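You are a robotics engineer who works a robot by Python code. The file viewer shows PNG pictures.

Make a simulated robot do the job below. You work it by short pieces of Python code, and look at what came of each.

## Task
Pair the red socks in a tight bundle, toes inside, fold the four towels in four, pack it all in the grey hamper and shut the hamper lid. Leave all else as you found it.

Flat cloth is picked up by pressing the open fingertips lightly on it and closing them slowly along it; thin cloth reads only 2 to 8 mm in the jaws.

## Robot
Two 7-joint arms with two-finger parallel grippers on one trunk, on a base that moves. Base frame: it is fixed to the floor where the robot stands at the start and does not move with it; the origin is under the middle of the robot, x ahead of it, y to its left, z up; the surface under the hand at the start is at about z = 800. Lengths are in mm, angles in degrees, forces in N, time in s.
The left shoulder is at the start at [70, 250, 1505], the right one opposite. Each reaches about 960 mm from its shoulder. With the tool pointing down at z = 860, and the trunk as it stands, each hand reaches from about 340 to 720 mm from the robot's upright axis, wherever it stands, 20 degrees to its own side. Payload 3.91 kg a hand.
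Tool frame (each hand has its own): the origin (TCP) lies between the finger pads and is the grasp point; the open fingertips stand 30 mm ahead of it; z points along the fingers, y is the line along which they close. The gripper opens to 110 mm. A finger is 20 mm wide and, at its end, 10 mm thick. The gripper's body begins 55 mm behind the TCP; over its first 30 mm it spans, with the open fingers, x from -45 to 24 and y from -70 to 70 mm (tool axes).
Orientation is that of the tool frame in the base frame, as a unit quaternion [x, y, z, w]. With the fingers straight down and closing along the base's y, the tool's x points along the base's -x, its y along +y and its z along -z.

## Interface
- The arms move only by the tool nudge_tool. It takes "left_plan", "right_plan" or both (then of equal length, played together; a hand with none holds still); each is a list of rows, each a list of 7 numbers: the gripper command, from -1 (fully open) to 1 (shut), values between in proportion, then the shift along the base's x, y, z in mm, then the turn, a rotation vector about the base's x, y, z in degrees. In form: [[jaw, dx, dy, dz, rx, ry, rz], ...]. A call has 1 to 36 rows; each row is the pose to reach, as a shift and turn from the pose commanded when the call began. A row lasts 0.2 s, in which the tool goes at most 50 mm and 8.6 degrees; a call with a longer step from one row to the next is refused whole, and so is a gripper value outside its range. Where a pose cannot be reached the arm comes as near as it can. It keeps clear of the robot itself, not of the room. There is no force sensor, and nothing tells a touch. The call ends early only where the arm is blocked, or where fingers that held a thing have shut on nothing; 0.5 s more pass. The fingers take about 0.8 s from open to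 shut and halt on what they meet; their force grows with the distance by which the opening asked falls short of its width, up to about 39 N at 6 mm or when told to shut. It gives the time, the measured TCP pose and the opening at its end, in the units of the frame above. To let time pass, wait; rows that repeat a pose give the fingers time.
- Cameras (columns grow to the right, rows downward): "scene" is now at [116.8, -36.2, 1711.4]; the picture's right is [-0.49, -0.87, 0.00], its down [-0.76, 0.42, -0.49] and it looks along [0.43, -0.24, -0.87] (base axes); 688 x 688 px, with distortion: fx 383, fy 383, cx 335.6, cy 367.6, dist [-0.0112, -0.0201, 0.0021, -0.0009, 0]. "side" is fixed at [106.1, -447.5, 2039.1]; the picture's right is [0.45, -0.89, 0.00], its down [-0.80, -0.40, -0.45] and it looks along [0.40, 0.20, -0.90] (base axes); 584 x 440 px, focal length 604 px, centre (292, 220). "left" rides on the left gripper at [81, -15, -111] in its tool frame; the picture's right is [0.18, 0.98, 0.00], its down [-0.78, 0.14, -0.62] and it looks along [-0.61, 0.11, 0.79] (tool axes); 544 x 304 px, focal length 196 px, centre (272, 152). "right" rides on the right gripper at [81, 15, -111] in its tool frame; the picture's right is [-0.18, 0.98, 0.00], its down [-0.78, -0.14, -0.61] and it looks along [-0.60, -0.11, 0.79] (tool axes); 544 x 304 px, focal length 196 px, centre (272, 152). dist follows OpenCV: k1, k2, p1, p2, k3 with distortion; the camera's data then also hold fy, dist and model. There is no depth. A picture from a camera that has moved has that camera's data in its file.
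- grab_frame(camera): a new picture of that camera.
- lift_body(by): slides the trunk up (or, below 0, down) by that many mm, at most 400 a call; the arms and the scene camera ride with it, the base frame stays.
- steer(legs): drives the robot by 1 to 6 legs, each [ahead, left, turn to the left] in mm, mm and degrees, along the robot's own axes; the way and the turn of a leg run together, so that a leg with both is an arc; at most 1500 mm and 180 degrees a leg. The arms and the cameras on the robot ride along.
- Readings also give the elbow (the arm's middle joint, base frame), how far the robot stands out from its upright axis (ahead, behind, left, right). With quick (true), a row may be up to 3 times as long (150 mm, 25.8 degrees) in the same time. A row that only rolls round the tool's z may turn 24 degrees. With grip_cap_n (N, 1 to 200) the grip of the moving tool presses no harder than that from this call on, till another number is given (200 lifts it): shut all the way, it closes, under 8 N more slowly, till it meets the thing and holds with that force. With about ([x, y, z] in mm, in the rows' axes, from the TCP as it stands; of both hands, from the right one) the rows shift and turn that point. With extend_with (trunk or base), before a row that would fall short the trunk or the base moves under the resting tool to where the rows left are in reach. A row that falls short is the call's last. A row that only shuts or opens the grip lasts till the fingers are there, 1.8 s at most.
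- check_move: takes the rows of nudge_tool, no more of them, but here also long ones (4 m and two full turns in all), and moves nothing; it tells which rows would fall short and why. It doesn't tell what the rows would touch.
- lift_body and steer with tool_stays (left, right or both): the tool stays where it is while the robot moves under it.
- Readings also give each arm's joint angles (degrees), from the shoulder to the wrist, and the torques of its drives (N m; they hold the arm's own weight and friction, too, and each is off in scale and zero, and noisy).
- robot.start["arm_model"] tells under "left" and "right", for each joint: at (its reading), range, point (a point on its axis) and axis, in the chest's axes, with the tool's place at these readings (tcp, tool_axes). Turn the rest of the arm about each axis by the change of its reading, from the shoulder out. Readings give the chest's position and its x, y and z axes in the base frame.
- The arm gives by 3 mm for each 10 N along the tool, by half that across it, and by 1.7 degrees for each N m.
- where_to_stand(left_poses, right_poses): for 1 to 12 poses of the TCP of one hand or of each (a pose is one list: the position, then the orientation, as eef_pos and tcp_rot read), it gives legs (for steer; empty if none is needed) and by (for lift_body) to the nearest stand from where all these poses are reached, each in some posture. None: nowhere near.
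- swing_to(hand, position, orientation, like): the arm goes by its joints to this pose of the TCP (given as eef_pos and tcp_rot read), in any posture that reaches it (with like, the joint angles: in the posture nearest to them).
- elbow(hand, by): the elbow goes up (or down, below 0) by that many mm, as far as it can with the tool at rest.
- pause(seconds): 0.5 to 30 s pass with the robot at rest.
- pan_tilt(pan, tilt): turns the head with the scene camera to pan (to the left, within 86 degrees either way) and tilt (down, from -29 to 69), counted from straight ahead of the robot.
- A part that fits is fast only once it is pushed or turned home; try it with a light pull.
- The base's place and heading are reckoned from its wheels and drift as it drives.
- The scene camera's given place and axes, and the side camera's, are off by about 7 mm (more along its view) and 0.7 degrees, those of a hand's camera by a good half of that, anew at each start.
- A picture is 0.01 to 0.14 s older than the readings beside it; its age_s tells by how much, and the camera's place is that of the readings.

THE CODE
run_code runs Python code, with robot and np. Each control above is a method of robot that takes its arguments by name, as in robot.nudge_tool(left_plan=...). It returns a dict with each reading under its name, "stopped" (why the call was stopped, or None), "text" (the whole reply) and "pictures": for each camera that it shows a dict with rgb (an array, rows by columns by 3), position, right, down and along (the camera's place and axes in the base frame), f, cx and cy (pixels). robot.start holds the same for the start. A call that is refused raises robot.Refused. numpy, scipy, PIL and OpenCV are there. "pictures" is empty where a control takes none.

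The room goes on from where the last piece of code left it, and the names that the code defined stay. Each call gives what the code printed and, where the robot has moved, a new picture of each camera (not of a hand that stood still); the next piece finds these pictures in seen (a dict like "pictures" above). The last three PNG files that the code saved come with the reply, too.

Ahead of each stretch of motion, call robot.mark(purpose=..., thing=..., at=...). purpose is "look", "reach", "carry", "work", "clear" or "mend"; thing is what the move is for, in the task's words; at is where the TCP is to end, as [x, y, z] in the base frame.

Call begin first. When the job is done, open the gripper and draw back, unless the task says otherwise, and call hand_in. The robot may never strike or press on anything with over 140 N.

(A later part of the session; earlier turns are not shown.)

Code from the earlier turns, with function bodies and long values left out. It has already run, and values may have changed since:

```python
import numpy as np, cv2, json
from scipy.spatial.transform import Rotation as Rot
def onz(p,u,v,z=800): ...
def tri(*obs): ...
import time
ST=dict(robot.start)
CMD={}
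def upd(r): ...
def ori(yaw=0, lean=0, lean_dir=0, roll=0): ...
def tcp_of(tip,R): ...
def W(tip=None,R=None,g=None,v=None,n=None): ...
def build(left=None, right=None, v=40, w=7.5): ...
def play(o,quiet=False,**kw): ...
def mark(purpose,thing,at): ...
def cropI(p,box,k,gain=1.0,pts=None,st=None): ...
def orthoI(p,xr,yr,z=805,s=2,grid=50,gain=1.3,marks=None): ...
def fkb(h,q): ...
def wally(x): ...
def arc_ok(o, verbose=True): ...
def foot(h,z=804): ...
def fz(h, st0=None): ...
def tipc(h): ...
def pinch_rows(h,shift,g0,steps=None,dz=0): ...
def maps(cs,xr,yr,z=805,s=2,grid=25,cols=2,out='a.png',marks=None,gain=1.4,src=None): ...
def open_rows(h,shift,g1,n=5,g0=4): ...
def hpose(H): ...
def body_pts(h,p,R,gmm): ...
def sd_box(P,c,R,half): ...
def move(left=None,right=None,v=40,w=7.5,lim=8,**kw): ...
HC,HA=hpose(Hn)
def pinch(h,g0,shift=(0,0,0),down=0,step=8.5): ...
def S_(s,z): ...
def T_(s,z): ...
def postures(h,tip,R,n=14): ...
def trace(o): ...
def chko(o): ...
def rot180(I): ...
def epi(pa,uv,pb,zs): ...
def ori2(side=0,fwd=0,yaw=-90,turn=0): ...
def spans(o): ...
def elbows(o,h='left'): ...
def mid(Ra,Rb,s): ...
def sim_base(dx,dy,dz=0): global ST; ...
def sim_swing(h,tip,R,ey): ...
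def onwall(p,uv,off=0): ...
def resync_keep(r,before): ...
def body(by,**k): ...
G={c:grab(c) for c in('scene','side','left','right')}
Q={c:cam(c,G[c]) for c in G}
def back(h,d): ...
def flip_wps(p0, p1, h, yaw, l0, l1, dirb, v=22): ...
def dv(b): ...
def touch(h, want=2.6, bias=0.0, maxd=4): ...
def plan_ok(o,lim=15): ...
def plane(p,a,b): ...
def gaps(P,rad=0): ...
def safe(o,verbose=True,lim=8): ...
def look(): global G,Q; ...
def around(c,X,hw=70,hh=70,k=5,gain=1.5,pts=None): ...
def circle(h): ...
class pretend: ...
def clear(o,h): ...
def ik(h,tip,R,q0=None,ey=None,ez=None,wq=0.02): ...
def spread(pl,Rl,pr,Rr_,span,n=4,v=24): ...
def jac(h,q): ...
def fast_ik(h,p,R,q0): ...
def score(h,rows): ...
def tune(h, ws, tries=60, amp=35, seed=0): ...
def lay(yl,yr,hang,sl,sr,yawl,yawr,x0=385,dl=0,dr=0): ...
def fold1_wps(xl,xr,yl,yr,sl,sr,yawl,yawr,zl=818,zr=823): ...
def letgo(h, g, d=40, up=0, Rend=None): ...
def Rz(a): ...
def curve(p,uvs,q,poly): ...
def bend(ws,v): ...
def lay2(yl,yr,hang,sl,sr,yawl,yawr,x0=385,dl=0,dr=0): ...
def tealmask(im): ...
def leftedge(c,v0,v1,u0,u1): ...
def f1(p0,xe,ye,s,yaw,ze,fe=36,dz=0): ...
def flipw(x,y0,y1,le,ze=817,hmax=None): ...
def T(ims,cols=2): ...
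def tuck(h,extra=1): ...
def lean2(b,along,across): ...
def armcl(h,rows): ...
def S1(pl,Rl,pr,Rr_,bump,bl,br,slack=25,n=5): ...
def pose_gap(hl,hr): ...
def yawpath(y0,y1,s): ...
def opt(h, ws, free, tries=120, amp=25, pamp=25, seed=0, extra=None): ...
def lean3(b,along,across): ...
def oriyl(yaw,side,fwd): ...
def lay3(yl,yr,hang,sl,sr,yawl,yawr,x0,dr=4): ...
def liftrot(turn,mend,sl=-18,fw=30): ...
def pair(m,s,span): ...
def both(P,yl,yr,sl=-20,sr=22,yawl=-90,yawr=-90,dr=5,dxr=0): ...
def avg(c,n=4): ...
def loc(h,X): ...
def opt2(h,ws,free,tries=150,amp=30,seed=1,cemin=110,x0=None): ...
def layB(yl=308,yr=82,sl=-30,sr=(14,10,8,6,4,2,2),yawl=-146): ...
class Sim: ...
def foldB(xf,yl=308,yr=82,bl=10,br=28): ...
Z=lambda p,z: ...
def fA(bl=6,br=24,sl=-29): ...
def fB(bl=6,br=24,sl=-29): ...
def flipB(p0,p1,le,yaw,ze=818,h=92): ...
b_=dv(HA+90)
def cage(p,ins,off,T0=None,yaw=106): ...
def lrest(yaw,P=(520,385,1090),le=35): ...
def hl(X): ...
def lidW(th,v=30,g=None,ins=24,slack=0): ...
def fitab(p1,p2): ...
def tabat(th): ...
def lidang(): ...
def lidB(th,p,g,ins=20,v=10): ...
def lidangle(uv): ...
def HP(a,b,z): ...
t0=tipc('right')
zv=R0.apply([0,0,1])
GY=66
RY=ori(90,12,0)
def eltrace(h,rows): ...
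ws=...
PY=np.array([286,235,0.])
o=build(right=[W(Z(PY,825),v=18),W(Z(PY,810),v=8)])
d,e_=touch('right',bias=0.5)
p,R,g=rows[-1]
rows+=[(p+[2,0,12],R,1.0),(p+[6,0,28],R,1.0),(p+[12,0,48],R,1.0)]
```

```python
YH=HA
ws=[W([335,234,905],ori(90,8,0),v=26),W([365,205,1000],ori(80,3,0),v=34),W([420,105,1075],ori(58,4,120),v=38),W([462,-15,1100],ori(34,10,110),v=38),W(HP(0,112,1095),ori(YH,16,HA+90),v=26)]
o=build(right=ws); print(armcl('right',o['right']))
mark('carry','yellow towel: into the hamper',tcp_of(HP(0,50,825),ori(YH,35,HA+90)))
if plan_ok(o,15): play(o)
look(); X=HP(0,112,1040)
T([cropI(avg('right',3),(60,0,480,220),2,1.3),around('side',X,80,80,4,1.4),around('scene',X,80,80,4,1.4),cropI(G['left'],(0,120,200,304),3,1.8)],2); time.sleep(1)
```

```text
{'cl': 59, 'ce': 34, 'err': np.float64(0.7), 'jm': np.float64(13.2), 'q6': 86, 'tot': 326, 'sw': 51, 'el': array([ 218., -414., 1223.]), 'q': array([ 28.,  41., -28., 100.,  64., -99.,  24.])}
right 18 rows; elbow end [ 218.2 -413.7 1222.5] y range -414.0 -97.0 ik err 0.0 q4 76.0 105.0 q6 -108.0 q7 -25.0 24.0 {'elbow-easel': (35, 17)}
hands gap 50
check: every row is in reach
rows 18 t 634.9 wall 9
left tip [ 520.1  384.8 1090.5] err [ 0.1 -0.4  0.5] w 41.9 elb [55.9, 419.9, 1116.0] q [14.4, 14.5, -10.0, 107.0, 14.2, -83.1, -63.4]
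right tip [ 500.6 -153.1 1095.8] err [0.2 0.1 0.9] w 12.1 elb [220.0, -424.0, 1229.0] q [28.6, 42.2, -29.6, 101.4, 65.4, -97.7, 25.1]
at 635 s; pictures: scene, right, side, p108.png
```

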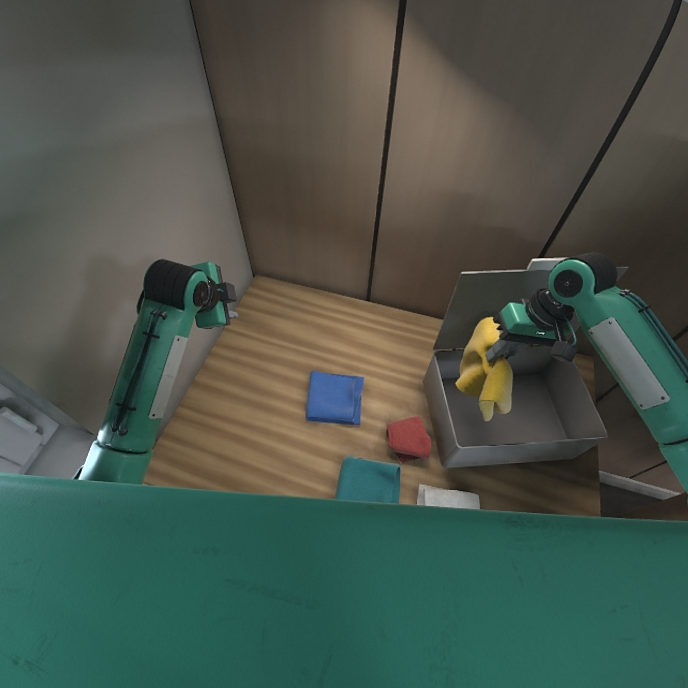

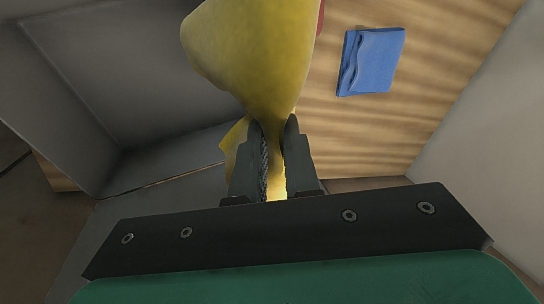

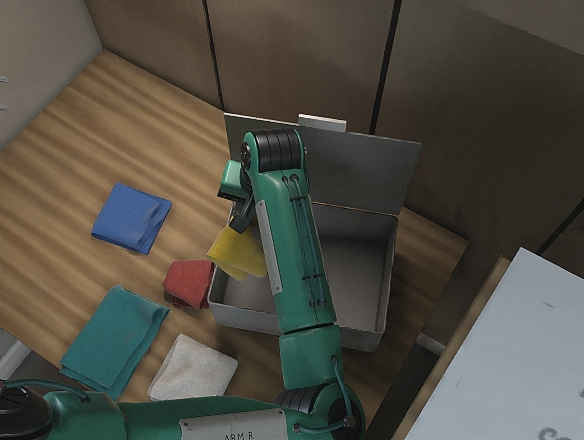

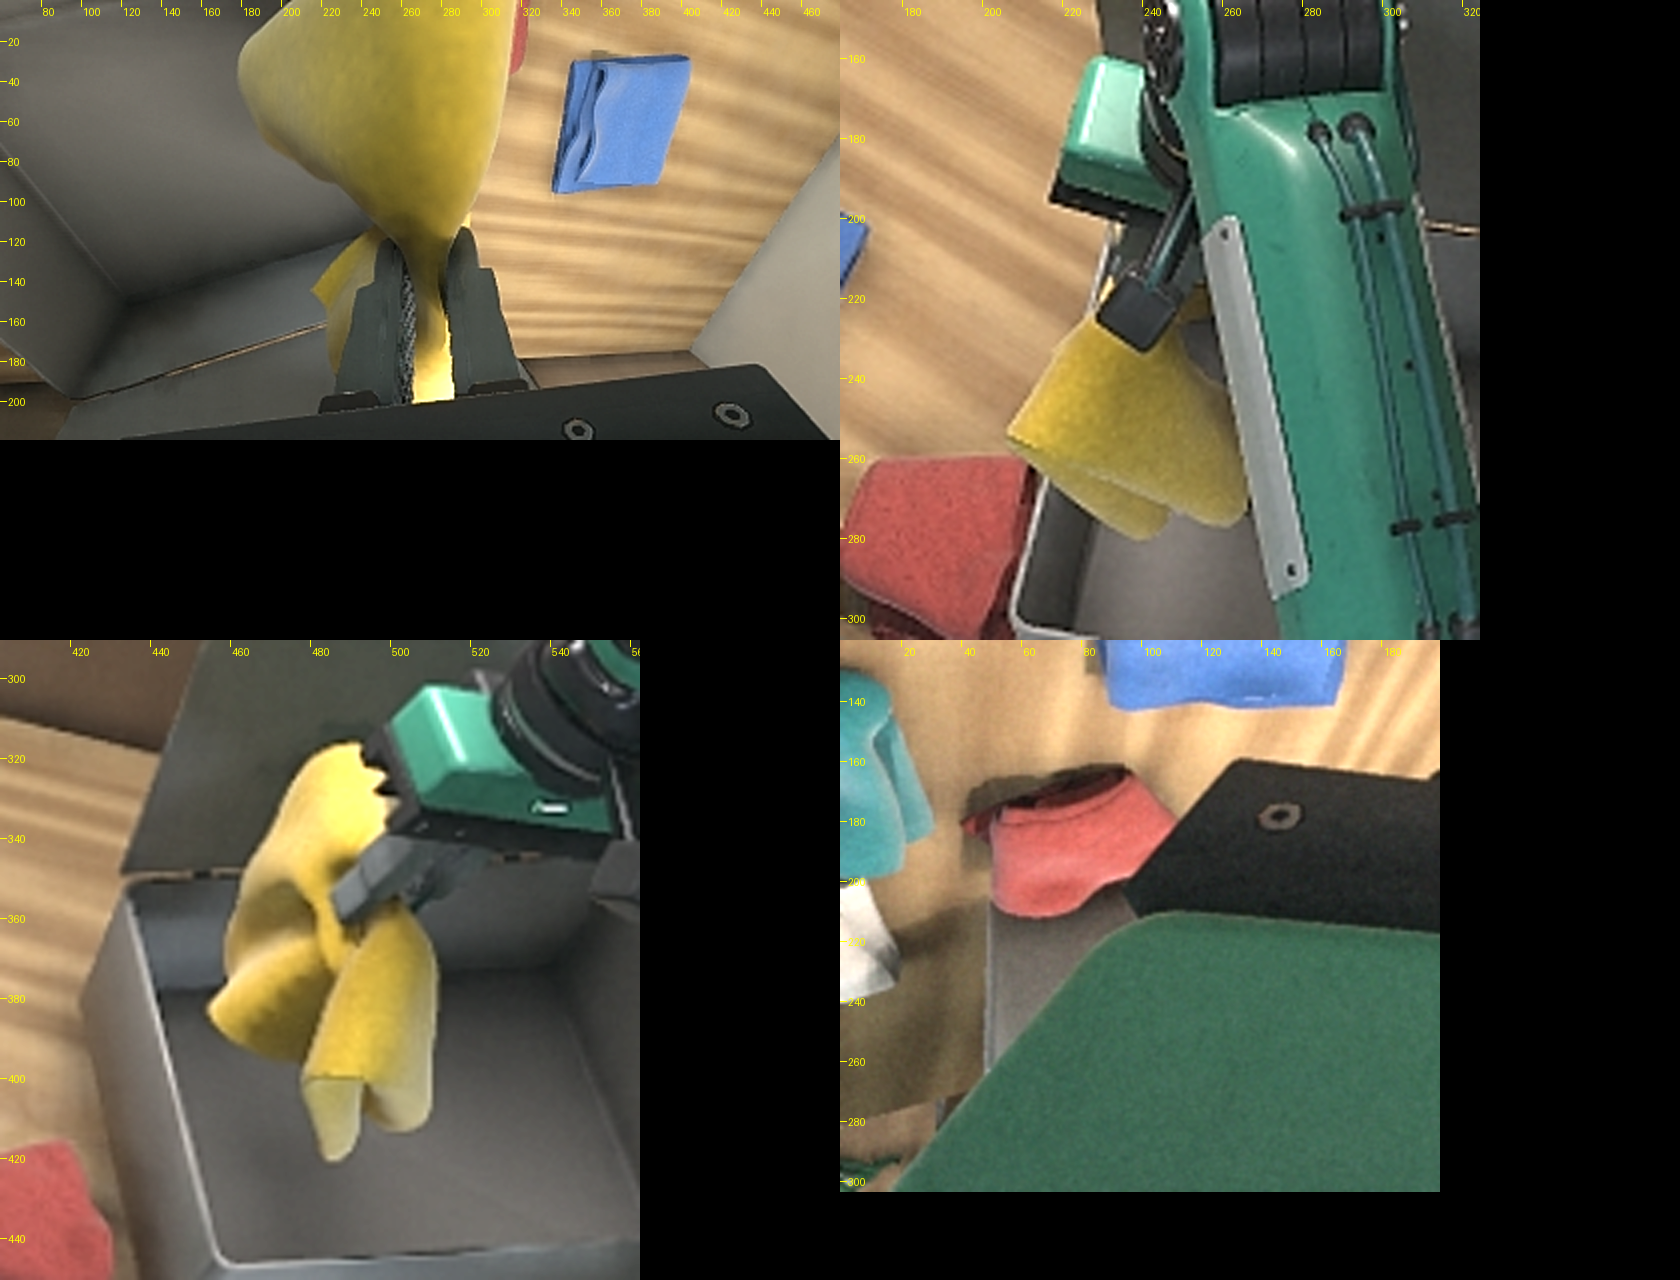

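```python
X=HP(0,112,1040)
T([cropI(avg('scene',6),(445,305,535,430),8,1.5),cropI(avg('side',6),(195,205,285,295),9,1.5),cropI(avg('right',4),(160,0,340,210),4,1.5)],3); time.sleep(1)
print(circle('right'))
```

```text
right elbow [ 220.6 -422.8 1229.7] lowest [ 193.1 -194.4 1123.6]
(array([ 220.6, -422.8, 1229.7]), array([ 193.1, -194.4, 1123.6]))
at 636 s; pictures: none, as the robot has not moved
```

```python
T([cropI(avg('scene',6),(445,305,535,430),7,1.5),cropI(avg('side',6),(195,205,285,295),7,1.5),cropI(avg('right',4),(160,0,340,210),3,1.5)],3); time.sleep(1.5)
```

```text
at 636 s; pictures: p110.png
```

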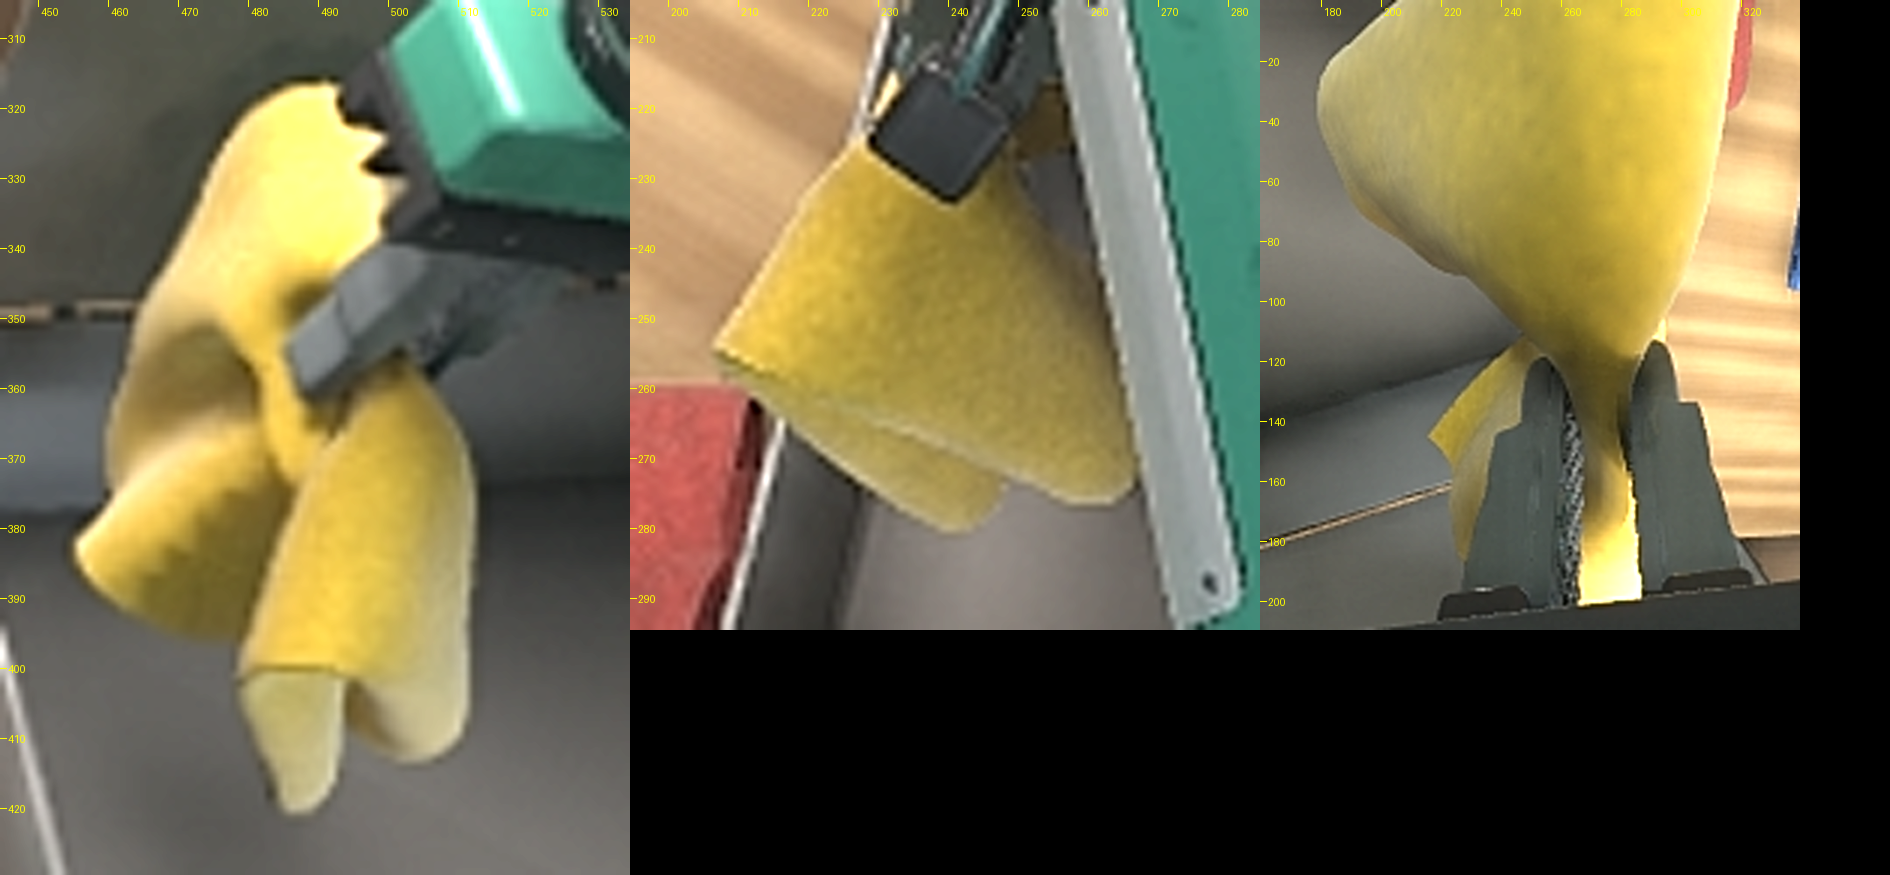

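```python
for nm,s,d in(('near closed corner',(478.7,400),(206.5,254.5)),('near bulge1',(487.5,421),(241,280.5)),('near bulge2',(504,413.5),(261,276.5))):
    X,err=tri((Q['scene'],*s),(Q['side'],*d)); print(nm,hl(X),err)
print(hl(tipc('right')))
for z in(1120,1090,1060,1030,1000,970):
    print(z,'far top',hl(onz(Q['scene'],490,317,z)),'mid bulge',hl(onz(Q['scene'],455,383,z)),hl(onz(Q['scene'],476,396,z)),'far corner (hand cam)',hl(onz(Q['right'],216,145,z)))
```

```text
near closed corner [ -81.2  158.  1079.3] [0.2, 0.2]
near bulge1 [-81.6 106.  978.4] [0.6, 0.6]
near bulge2 [-70.2  70.3 985.9] [0.9, 0.9]
[   0.  112. 1095.]
1120 far top [  77.9  105.  1120. ] mid bulge [ -64.5  209.9 1120. ] [ -92.3  179.4 1120. ] far corner (hand cam) [ -13.8   71.5 1120. ]
1090 far top [ 101.2   87.4 1090. ] mid bulge [ -48.5  197.7 1090. ] [ -77.7  165.7 1090. ] far corner (hand cam) [   4.1   66.3 1090. ]
1060 far top [ 124.5   69.9 1060. ] mid bulge [ -32.5  185.5 1060. ] [ -63.2  152.  1060. ] far corner (hand cam) [  22.1   61.1 1060. ]
1030 far top [ 147.8   52.4 1030. ] mid bulge [ -16.5  173.3 1030. ] [ -48.6  138.3 1030. ] far corner (hand cam) [  40.    55.9 1030. ]
1000 far top [ 171.    34.9 1000. ] mid bulge [  -0.5  161.2 1000. ] [ -34.   124.5 1000. ] far corner (hand cam) [  57.9   50.7 1000. ]
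970 far top [194.3  17.3 970. ] mid bulge [ 15.5 149.  970. ] [-19.4 110.8 970. ] far corner (hand cam) [ 75.8  45.5 970. ]
at 636 s; pictures: none, as the robot has not moved
```

```python
mark('carry','yellow towel: lay it flat in the hamper',tcp_of(HP(0,102,824),ori(YH,18,HA+90)))
r=upd(robot.elbow(hand='right',by=-100)); print(r['stopped'],ST['right_elbow'])
def LW(b,z,le,v,a=0,g=None,yaw=None): return W(HP(a,b,z),ori(YH if yaw is None else yaw,abs(le),HA+90 if le>=0 else HA-90),g=g,v=v)
ws=[LW(30,1080,2,34),LW(-50,1020,-6,34),LW(-72,955,-8,22),LW(-55,926,-10,16),LW(-12,908,-10,20),LW(35,885,-5,22),LW(72,858,4,20)]
o=build(right=ws); print(armcl('right',o['right'])); print(plan_ok(o,8))
with Sim() as s:
    s.run(o); o2=build(right=[LW(94,836,13,14),LW(102,824,18,10),W(g=40,n=2),LW(100,880,16,22),LW(90,960,12,30)]); print(safe(o2)); s.run(o2)
```

```text
None [198.0, -326.0, 1152.1]
{'cl': 15, 'ce': 14, 'err': np.float64(1.0), 'jm': np.float64(12.3), 'q6': 79, 'tot': 200, 'sw': 48, 'el': array([ 184., -351., 1158.]), 'q': array([ 20.,  29., -31.,  74.,  39., -79.,   9.])}
right 18 rows; elbow end [ 184.3 -351.1 1158.4] y range -433.0 -351.0 ik err 0.0 q4 74.0 100.0 q6 -106.0 q7 6.0 18.0 {'hand-hamper': (15, 17), 'arm-easel': (39, 4), 'upper-easel': (29, 4), 'elbow-easel': (14, 4)}
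NOT SAFE
False
   right 18 {'cl': 15, 'ce': 14, 'err': np.float64(1.0), 'jm': np.float64(12.3), 'q6': 79, 'tot': 200, 'sw': 48, 'el': array([ 184., -351., 1158.]), 'q': array([ 20.,  29., -31.,  74.,  39., -79.,   9.])}
right 11 rows; elbow end [ 184.7 -378.  1173.7] y range -378.0 -330.0 ik err 0.0 q4 64.0 87.0 q6 -90.0 q7 -2.0 12.0 {'hand-hamper': (6, 2)}
NOT SAFE
False
   right 11 {'cl': 6, 'ce': 67, 'err': np.float64(0.4), 'jm': np.float64(5.3), 'q6': 74, 'tot': 113, 'sw': 46, 'el': array([ 185., -378., 1174.]), 'q': array([ 20.,  33., -25.,  87.,  50., -90.,  12.])}
at 637 s; pictures: scene, side
```

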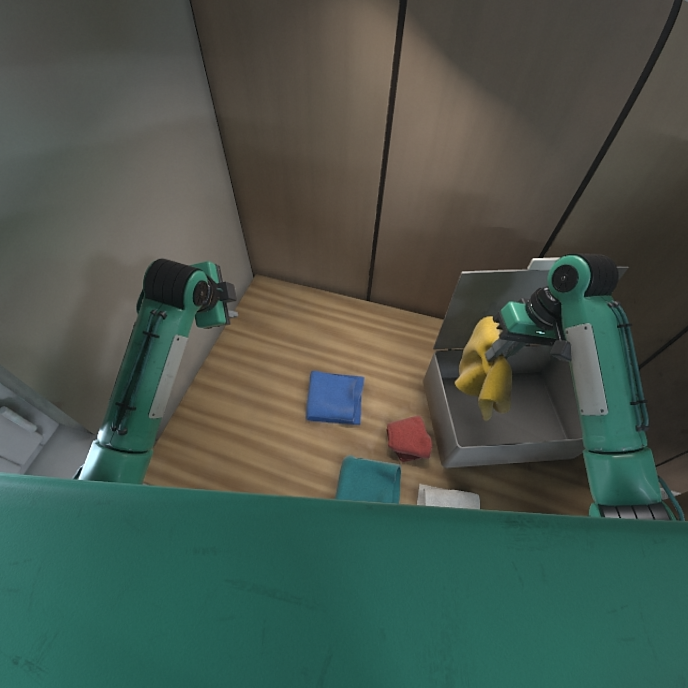

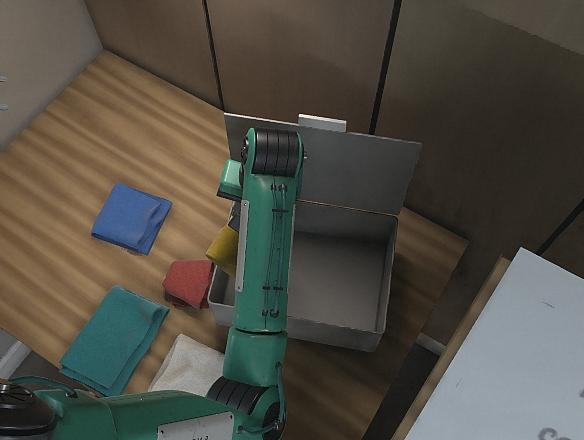

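```python
print(ST['right_joint angles']); print(r['text'][:300])
def simtuck(h,ytarget=None):
    q=np.array(ST[h+'_joint angles'],float); p,R=CMD[h]
    for k in range(80):
        t,A,pts,J=jac(h,q); n=np.linalg.svd(J)[2][-1]
        z=lambda qq:fkb(h,qq)[2][3]
        if z(q+n)[2]>z(q-n)[2]: n=-n
        q1,e,_=fast_ik(h,p,R,q+n*1.5)
        if z(q1)[2]>z(q)[2]-0.15 or abs(q1[5])>106 or (ytarget is not None and z(q)[1]>ytarget): break
        q=q1
    ST[h+'_joint angles']=list(q); print('  tuck',fkb(h,q)[2][3].round(),q.round())
with Sim() as s:
    o=build(right=[LW(70,1065,7,30),LW(35,1000,-2,30),LW(20,960,-8,24)]); print(eltrace('right',o['right'])); s.run(o); simtuck('right')
    o=build(right=[LW(-40,950,-10,26),LW(-72,942,-10,16),LW(-55,924,-10,16),LW(-12,908,-10,20),LW(35,885,-5,22),LW(72,858,6,20),LW(90,836,15,14),LW(97,824,19,10)]); print(eltrace('right',o['right'])); s.run(o)
```

```text
[21.3, 24.2, -8.2, 101.4, 46.6, -114.9, 13.2]
time: 637.4
left_eef_pos: [503.1, 385.6, 1114.9]
left_tcp_rot: [0.546, 0.782, 0.174, 0.244]
left_gripper_width: 41.9
left_joint angles: [14.5, 14.6, -10.0, 107.1, 14.2, -83.3, -63.4]
left_joint torques: [16.46, 4.61, 1.67, 8.5, -0.07, 0.41, -0.09]
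left_elbow: [56.9, 419.9, 1115.1]
right_eef_pos: [50
[[205, -383, 1188], [202, -390, 1191], [197, -393, 1191], [194, -393, 1189], [192, -392, 1187], [191, -388, 1184]]
   right 6 {'cl': 78, 'ce': 53, 'err': np.float64(0.1), 'jm': np.float64(10.5), 'q6': 93, 'tot': 105, 'sw': 50, 'el': array([ 191., -388., 1184.]), 'q': array([ 21.,  35., -29.,  88.,  33., -93.,  14.])}
  tuck [ 154. -202. 1107.] [  15.    5.    9.   88.   -6. -102.  -19.]
[[159, -217, 1110], [164, -228, 1113], [169, -238, 1116], [174, -246, 1119], [174, -247, 1120], [169, -240, 1116], [164, -232, 1113], [158, -222, 1110], [153, -212, 1108], [149, -203, 1106], [146, -194, 1105], [146, -187, 1105], [148, -182, 1105], [152, -180, 1106], [157, -179, 1108], [161, -179, 1110], [166, -180, 1112]]
   right 17 {'cl': 10, 'ce': 187, 'err': np.float64(0.8), 'jm': np.float64(3.1), 'q6': 89, 'tot': 124, 'sw': 6, 'el': array([ 166., -180., 1112.]), 'q': array([ 18.,   1.,  18.,  63.,  13., -89., -27.])}
at 637 s; pictures: none, as the robot has not moved
```

```python
fw_=lambda w,f:dict(w,R=Rot.from_rotvec(-b_*np.radians(f))*w['R'])
o=build(right=[fw_(LW(75,1060,6,30),7),fw_(LW(45,1005,-3,30),5),LW(25,962,-8,24)]); print(eltrace('right',o['right']))
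if plan_ok(o,8) and play(o): tuck('right',2)
look(); X=HP(0,25,900)
T([cropI(avg('right',3),(60,0,480,220),2,1.5),around('side',X,80,80,4,1.6),around('scene',X,80,80,4,1.6)],3); time.sleep(1)
```

```text
[[188, -367, 1169], [174, -378, 1169], [172, -381, 1169], [172, -380, 1169], [177, -377, 1169], [183, -371, 1169]]
right 6 rows; elbow end [ 183.4 -370.5 1168.5] y range -381.0 -367.0 ik err 0.0 q4 89.0 102.0 q6 -106.0 q7 11.0 14.0 {}
check: every row is in reach
rows 6 t 640.1 wall 3
left tip [ 520.4  385.2 1090.2] err [0.4 0.  0.2] w 41.9 elb [56.9, 419.9, 1115.1] q [14.5, 14.6, -9.9, 107.1, 14.2, -83.3, -63.4]
right tip [ 524.1 -236.3  962.6] err [-0.2  0.3  0.6] w 11.8 elb [181.9, -375.8, 1168.9] q [19.1, 32.7, -24.9, 89.8, 29.6, -96.1, 12.2]
right elbow [ 182.1 -375.1 1169.7] lowest [ 150.4 -191.5 1105.5]
None [151.2, -241.0, 1109.9] [14.4, 10.1, 2.1, 89.7, 1.8, -102.8, -11.8]
at 642 s; pictures: scene, right, side
```

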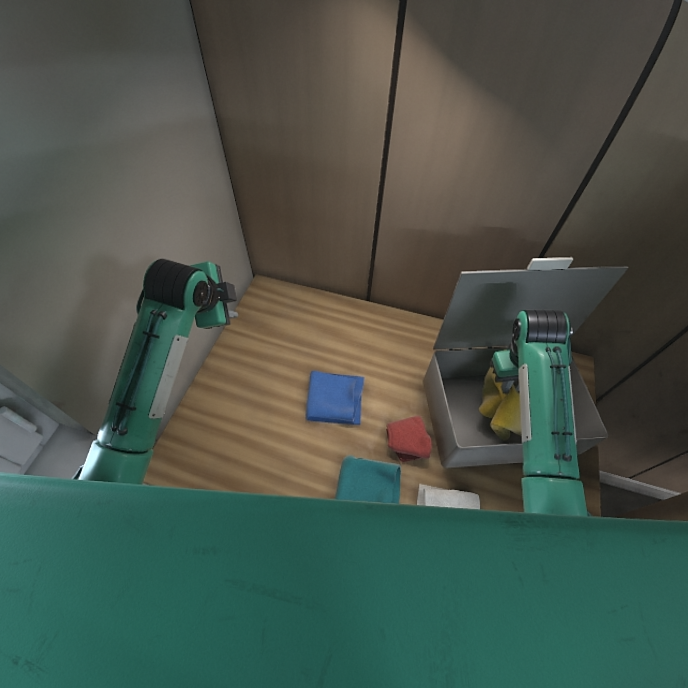

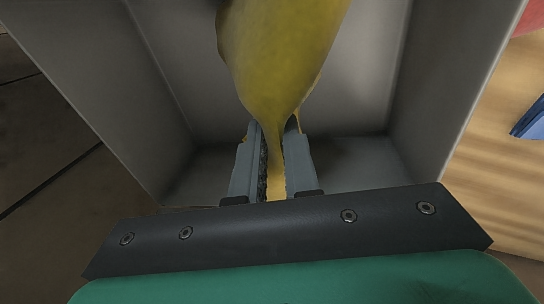

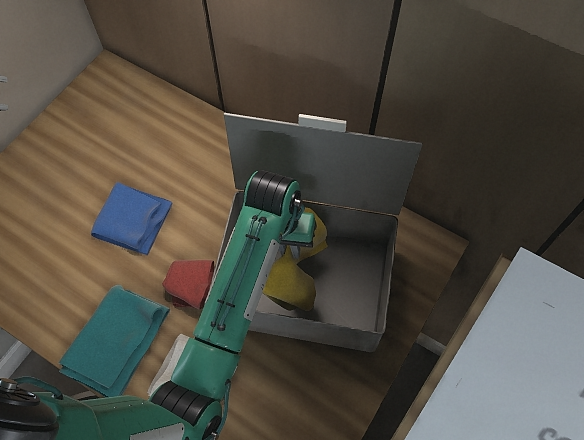

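```python
T([cropI(avg('side',6),(255,195,345,325),7,2.4),cropI(avg('scene',6),(465,355,545,455),8,2.4)],2); time.sleep(1.5)
```

```text
at 642 s; pictures: p112.png
```

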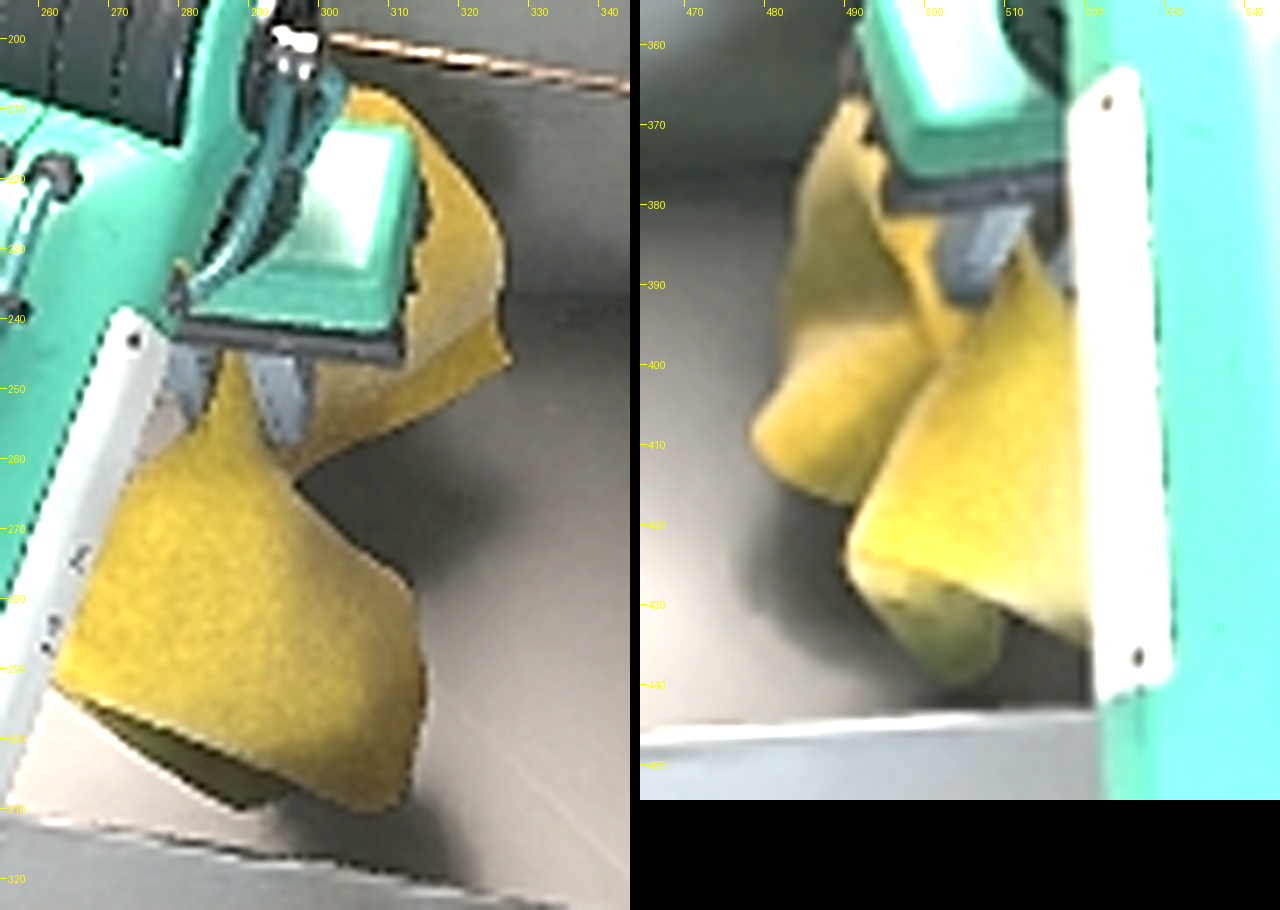

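```python
o=build(right=[LW(-40,962,-10,28),LW(-80,950,-10,18),LW(-52,930,-12,18),LW(-8,914,-12,22),LW(36,894,-8,22),LW(68,868,3,20)]); print(eltrace('right',o['right'])[::3])
if plan_ok(o,8): play(o)
look()
T([cropI(avg('side',4),(225,195,375,335),6,2.2),cropI(avg('scene',4),(445,355,555,455),7,2.2),cropI(avg('right',3),(60,0,480,220),2,1.8)],2); time.sleep(1.5)
```

```text
[[159, -255, 1116], [173, -286, 1129], [161, -269, 1119], [147, -238, 1109], [146, -216, 1106]]
right 13 rows; elbow end [ 145.7 -216.4 1106.1] y range -287.0 -216.0 ik err 0.0 q4 76.0 87.0 q6 -101.0 q7 -18.0 -11.0 {'hand-hamper': (22, 12)}
check: every row is in reach
rows 13 t 646.2 wall 6
left tip [ 520.   385.6 1090.2] err [0.  0.4 0.2] w 41.9 elb [56.9, 419.9, 1115.1] q [14.5, 14.6, -10.0, 107.0, 14.2, -83.2, -63.4]
right tip [ 512.8 -194.6  868. ] err [0.3 0.9 0. ] w 11.8 elb [142.0, -220.8, 1105.0] q [13.4, 7.0, 3.9, 76.9, 8.8, -91.2, -13.5]
at 646 s; pictures: scene, right, side, p113.png
```

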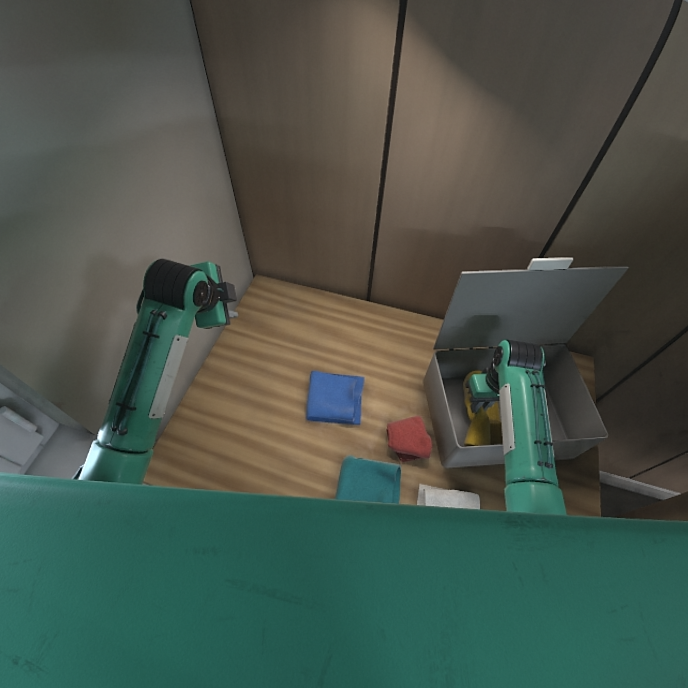

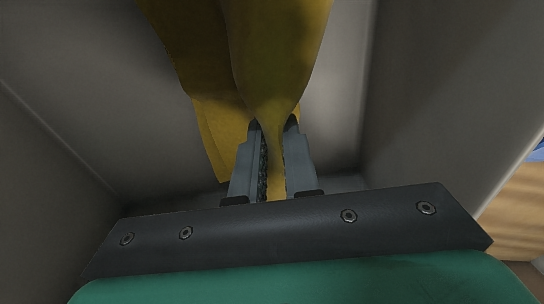

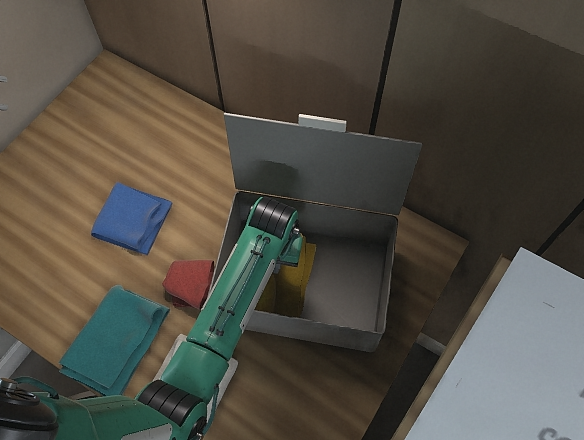

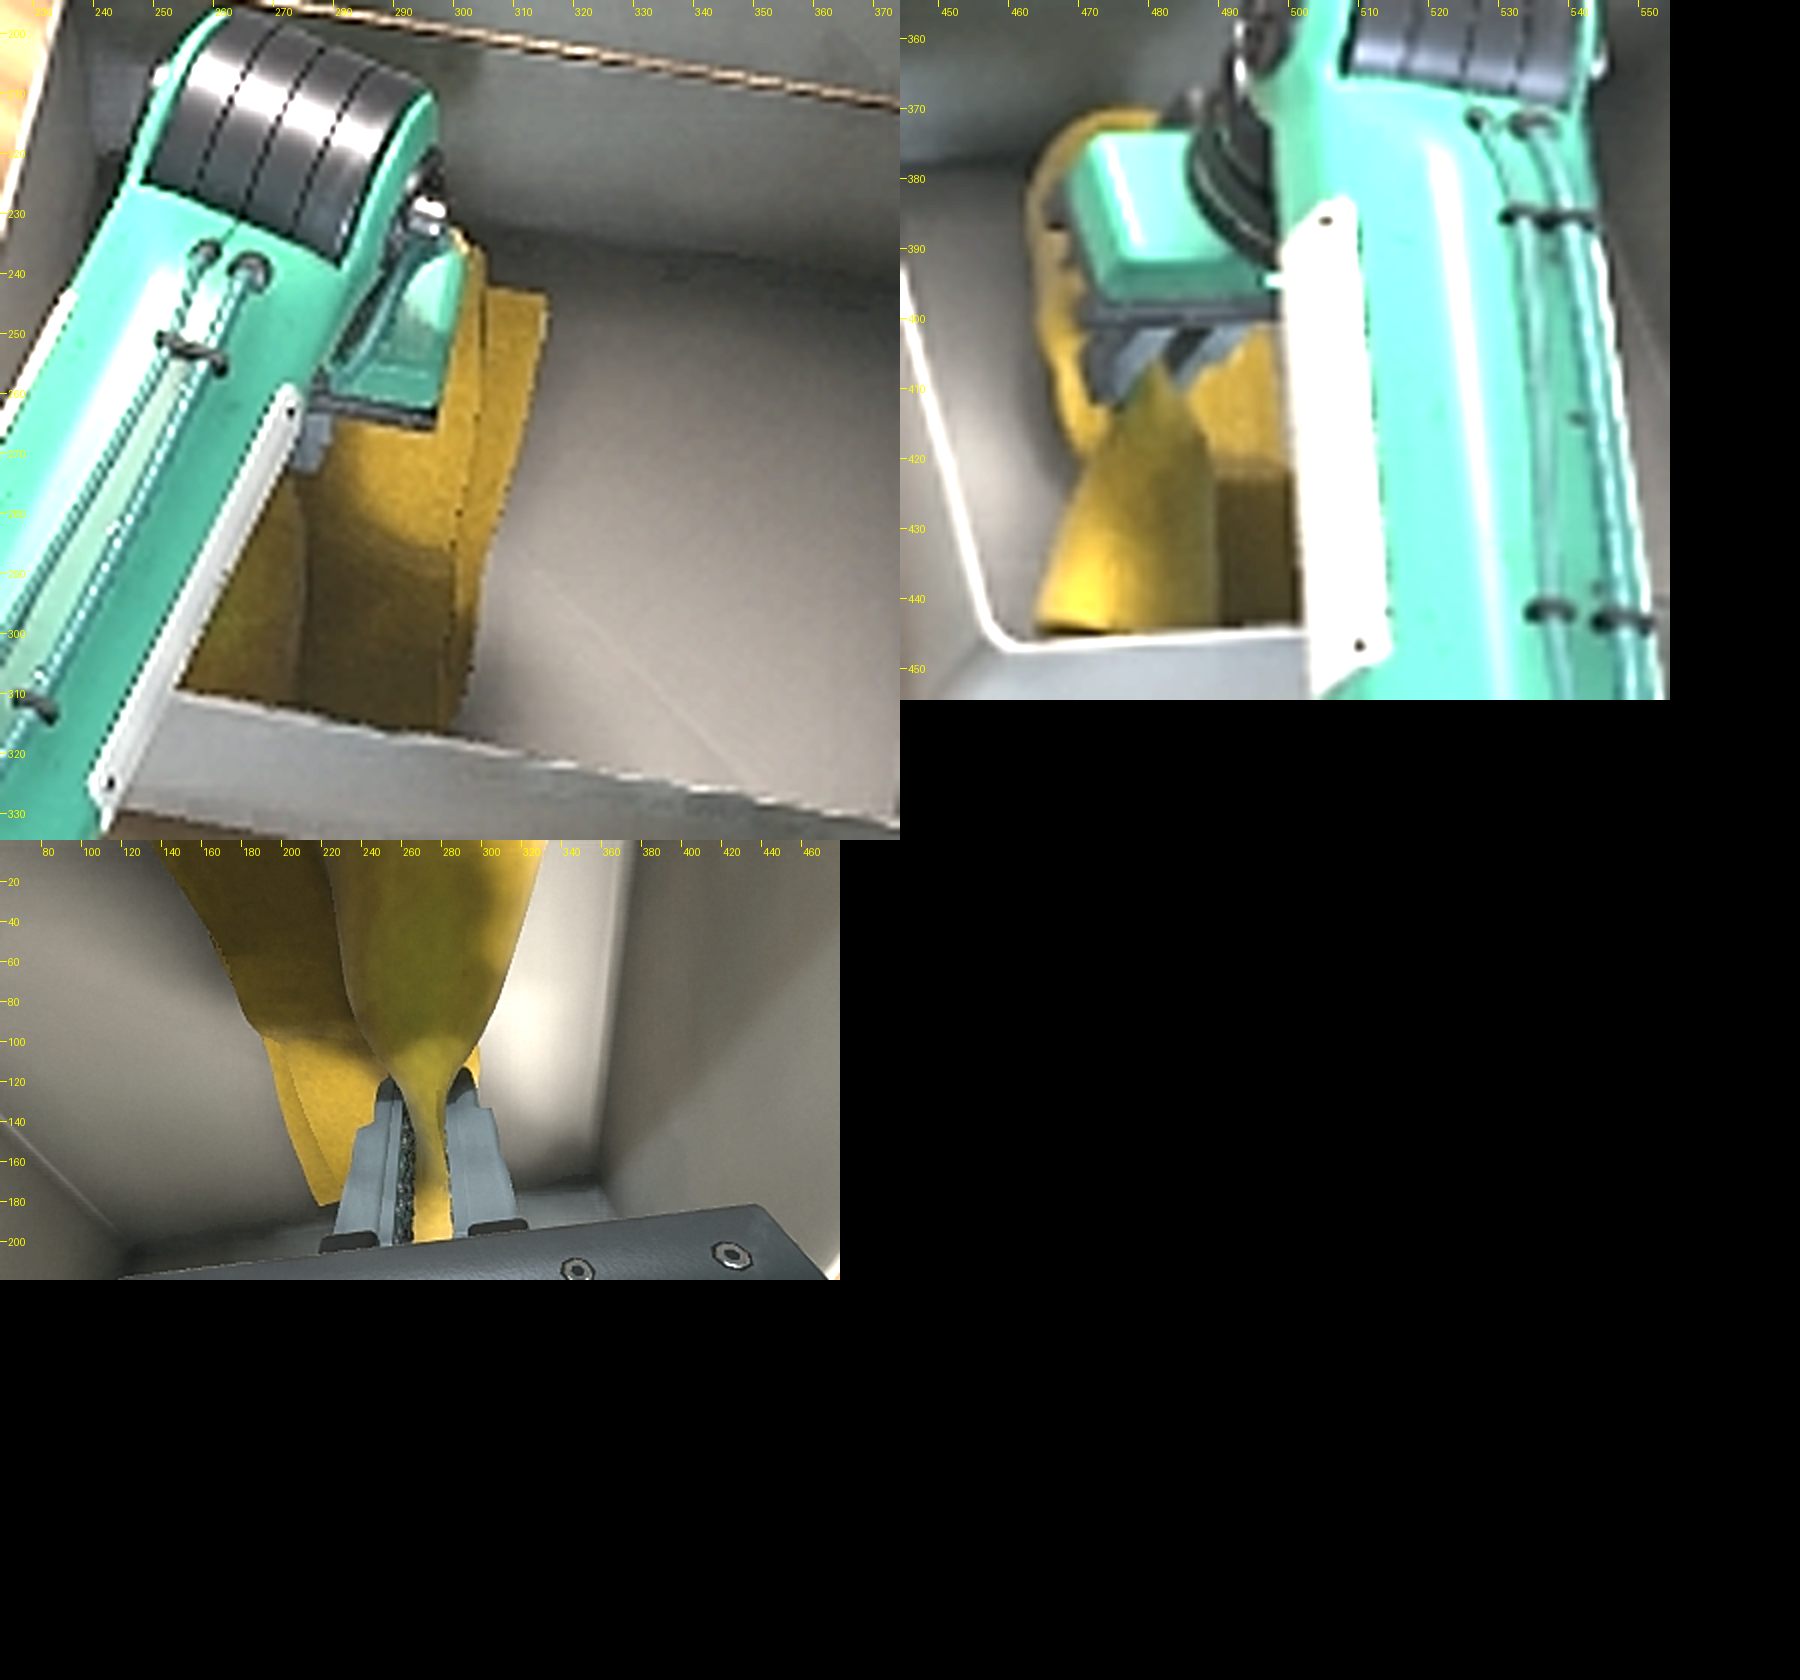

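```python
def closest(rows):
    out=[]
    for p,R,g in rows:
        P=body_pts('right',p,R,(1-g)*55); L=np.array([hl(x) for x in P]); m=L[:,2]<955
        out.append((round(L[m,0].min()),round(L[m,0].max()),round(L[m,1].min()),round(L[m,1].max())) if m.any() else None)
    return out
print('far corner',hl(onz(Q['side'],315.5,243.5,808)),'edge',hl(onz(Q['side'],302,310,808)))
o=build(right=[LW(88,842,13,16,a=2),LW(99,824,20,10,a=3),W(g=42,n=3)]); print(closest(o['right'])); print(plan_ok(o,5))
```

```text
far corner [ 94.8  -8.8 808. ] edge [-61.1  -6.6 808. ]
[(-23, 46, -12, 146), (-22, 47, -16, 147), (-103, 47, -22, 148), (-102, 48, -23, 147), (-102, 48, -26, 145), (-102, 48, -26, 145), (-102, 48, -26, 145), (-102, 48, -26, 145)]
right 8 rows; elbow end [ 167.3 -211.3 1113.2] y range -216.0 -211.0 ik err 0.0 q4 62.0 73.0 q6 -90.0 q7 -22.0 -15.0 {'hand-hamper': (12, 2)}
check: every row is in reach
True
at 646 s; pictures: scene, side
```

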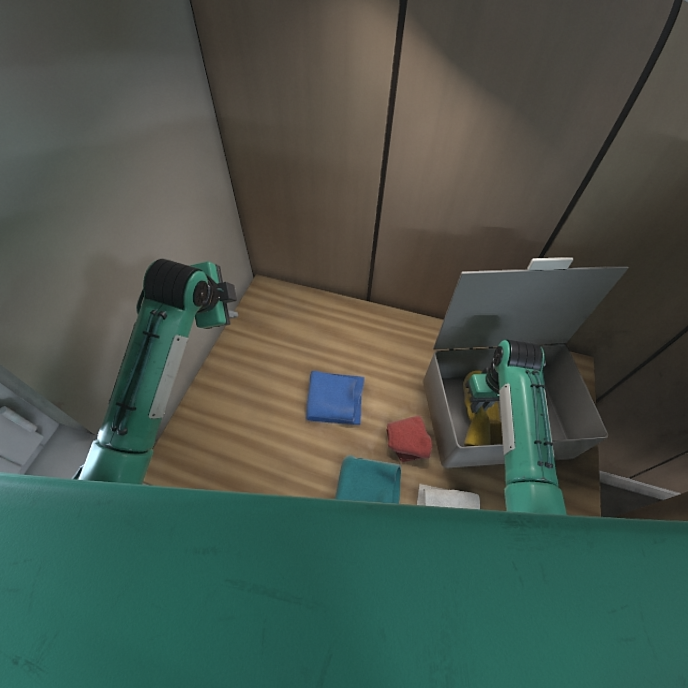

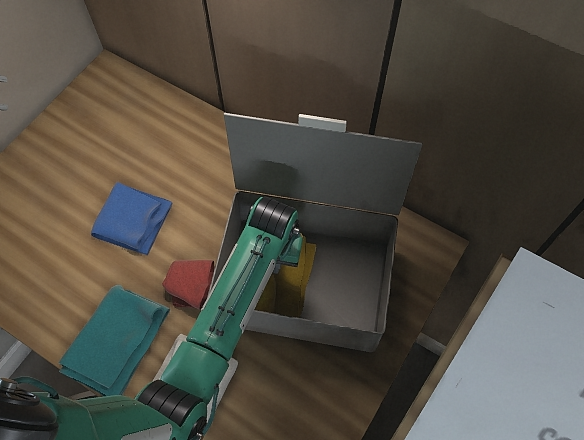

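```python
o=build(right=[LW(88,842,13,16,a=5),LW(99,825,20,10,a=8),dict(LW(101,831,20,10,a=8,g=44),n=3),LW(94,870,17,18,a=8),LW(84,935,12,28,a=6)]); print(closest(o['right']))
mark('clear','yellow towel: let go in the hamper',o['right'][-1][0])
if plan_ok(o,5): play(o)
look()
T([cropI(avg('side',4),(205,195,355,335),6,2.2),cropI(avg('scene',4),(435,355,545,455),7,2.2),cropI(avg('right',3),(60,0,480,220),2,1.8)],2); time.sleep(1.5)
```

```text
[(-21, 48, -12, 146), (-19, 50, -16, 147), (-98, 52, -23, 148), (-97, 53, -25, 146), (-97, 53, -25, 146), (-97, 53, -24, 147), (-97, 53, -24, 147), (-97, 53, -23, 148), (-16, 53, -15, 127), (-16, 53, -8, 123), (-3, 17, 31, 120), (-4, 16, 53, 115)]
right 12 rows; elbow end [ 158.1 -217.5 1110.4] y range -217.0 -210.0 ik err 0.0 q4 61.0 83.0 q6 -102.0 q7 -22.0 -14.0 {'hand-hamper': (12, 7)}
check: every row is in reach
rows 12 t 649.1 wall 4
left tip [ 519.8  385.7 1090.3] err [-0.2  0.5  0.3] w 41.9 elb [56.9, 420.9, 1114.9] q [14.5, 14.6, -9.9, 107.1, 14.2, -83.3, -63.4]
right tip [ 514.  -177.4  935.7] err [0.  1.  0.8] w 43.7 elb [154.9, -218.2, 1108.0] q [15.3, 6.6, 7.7, 84.0, 16.1, -102.8, -14.2]
at 649 s; pictures: scene, right, side, p114.png
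```

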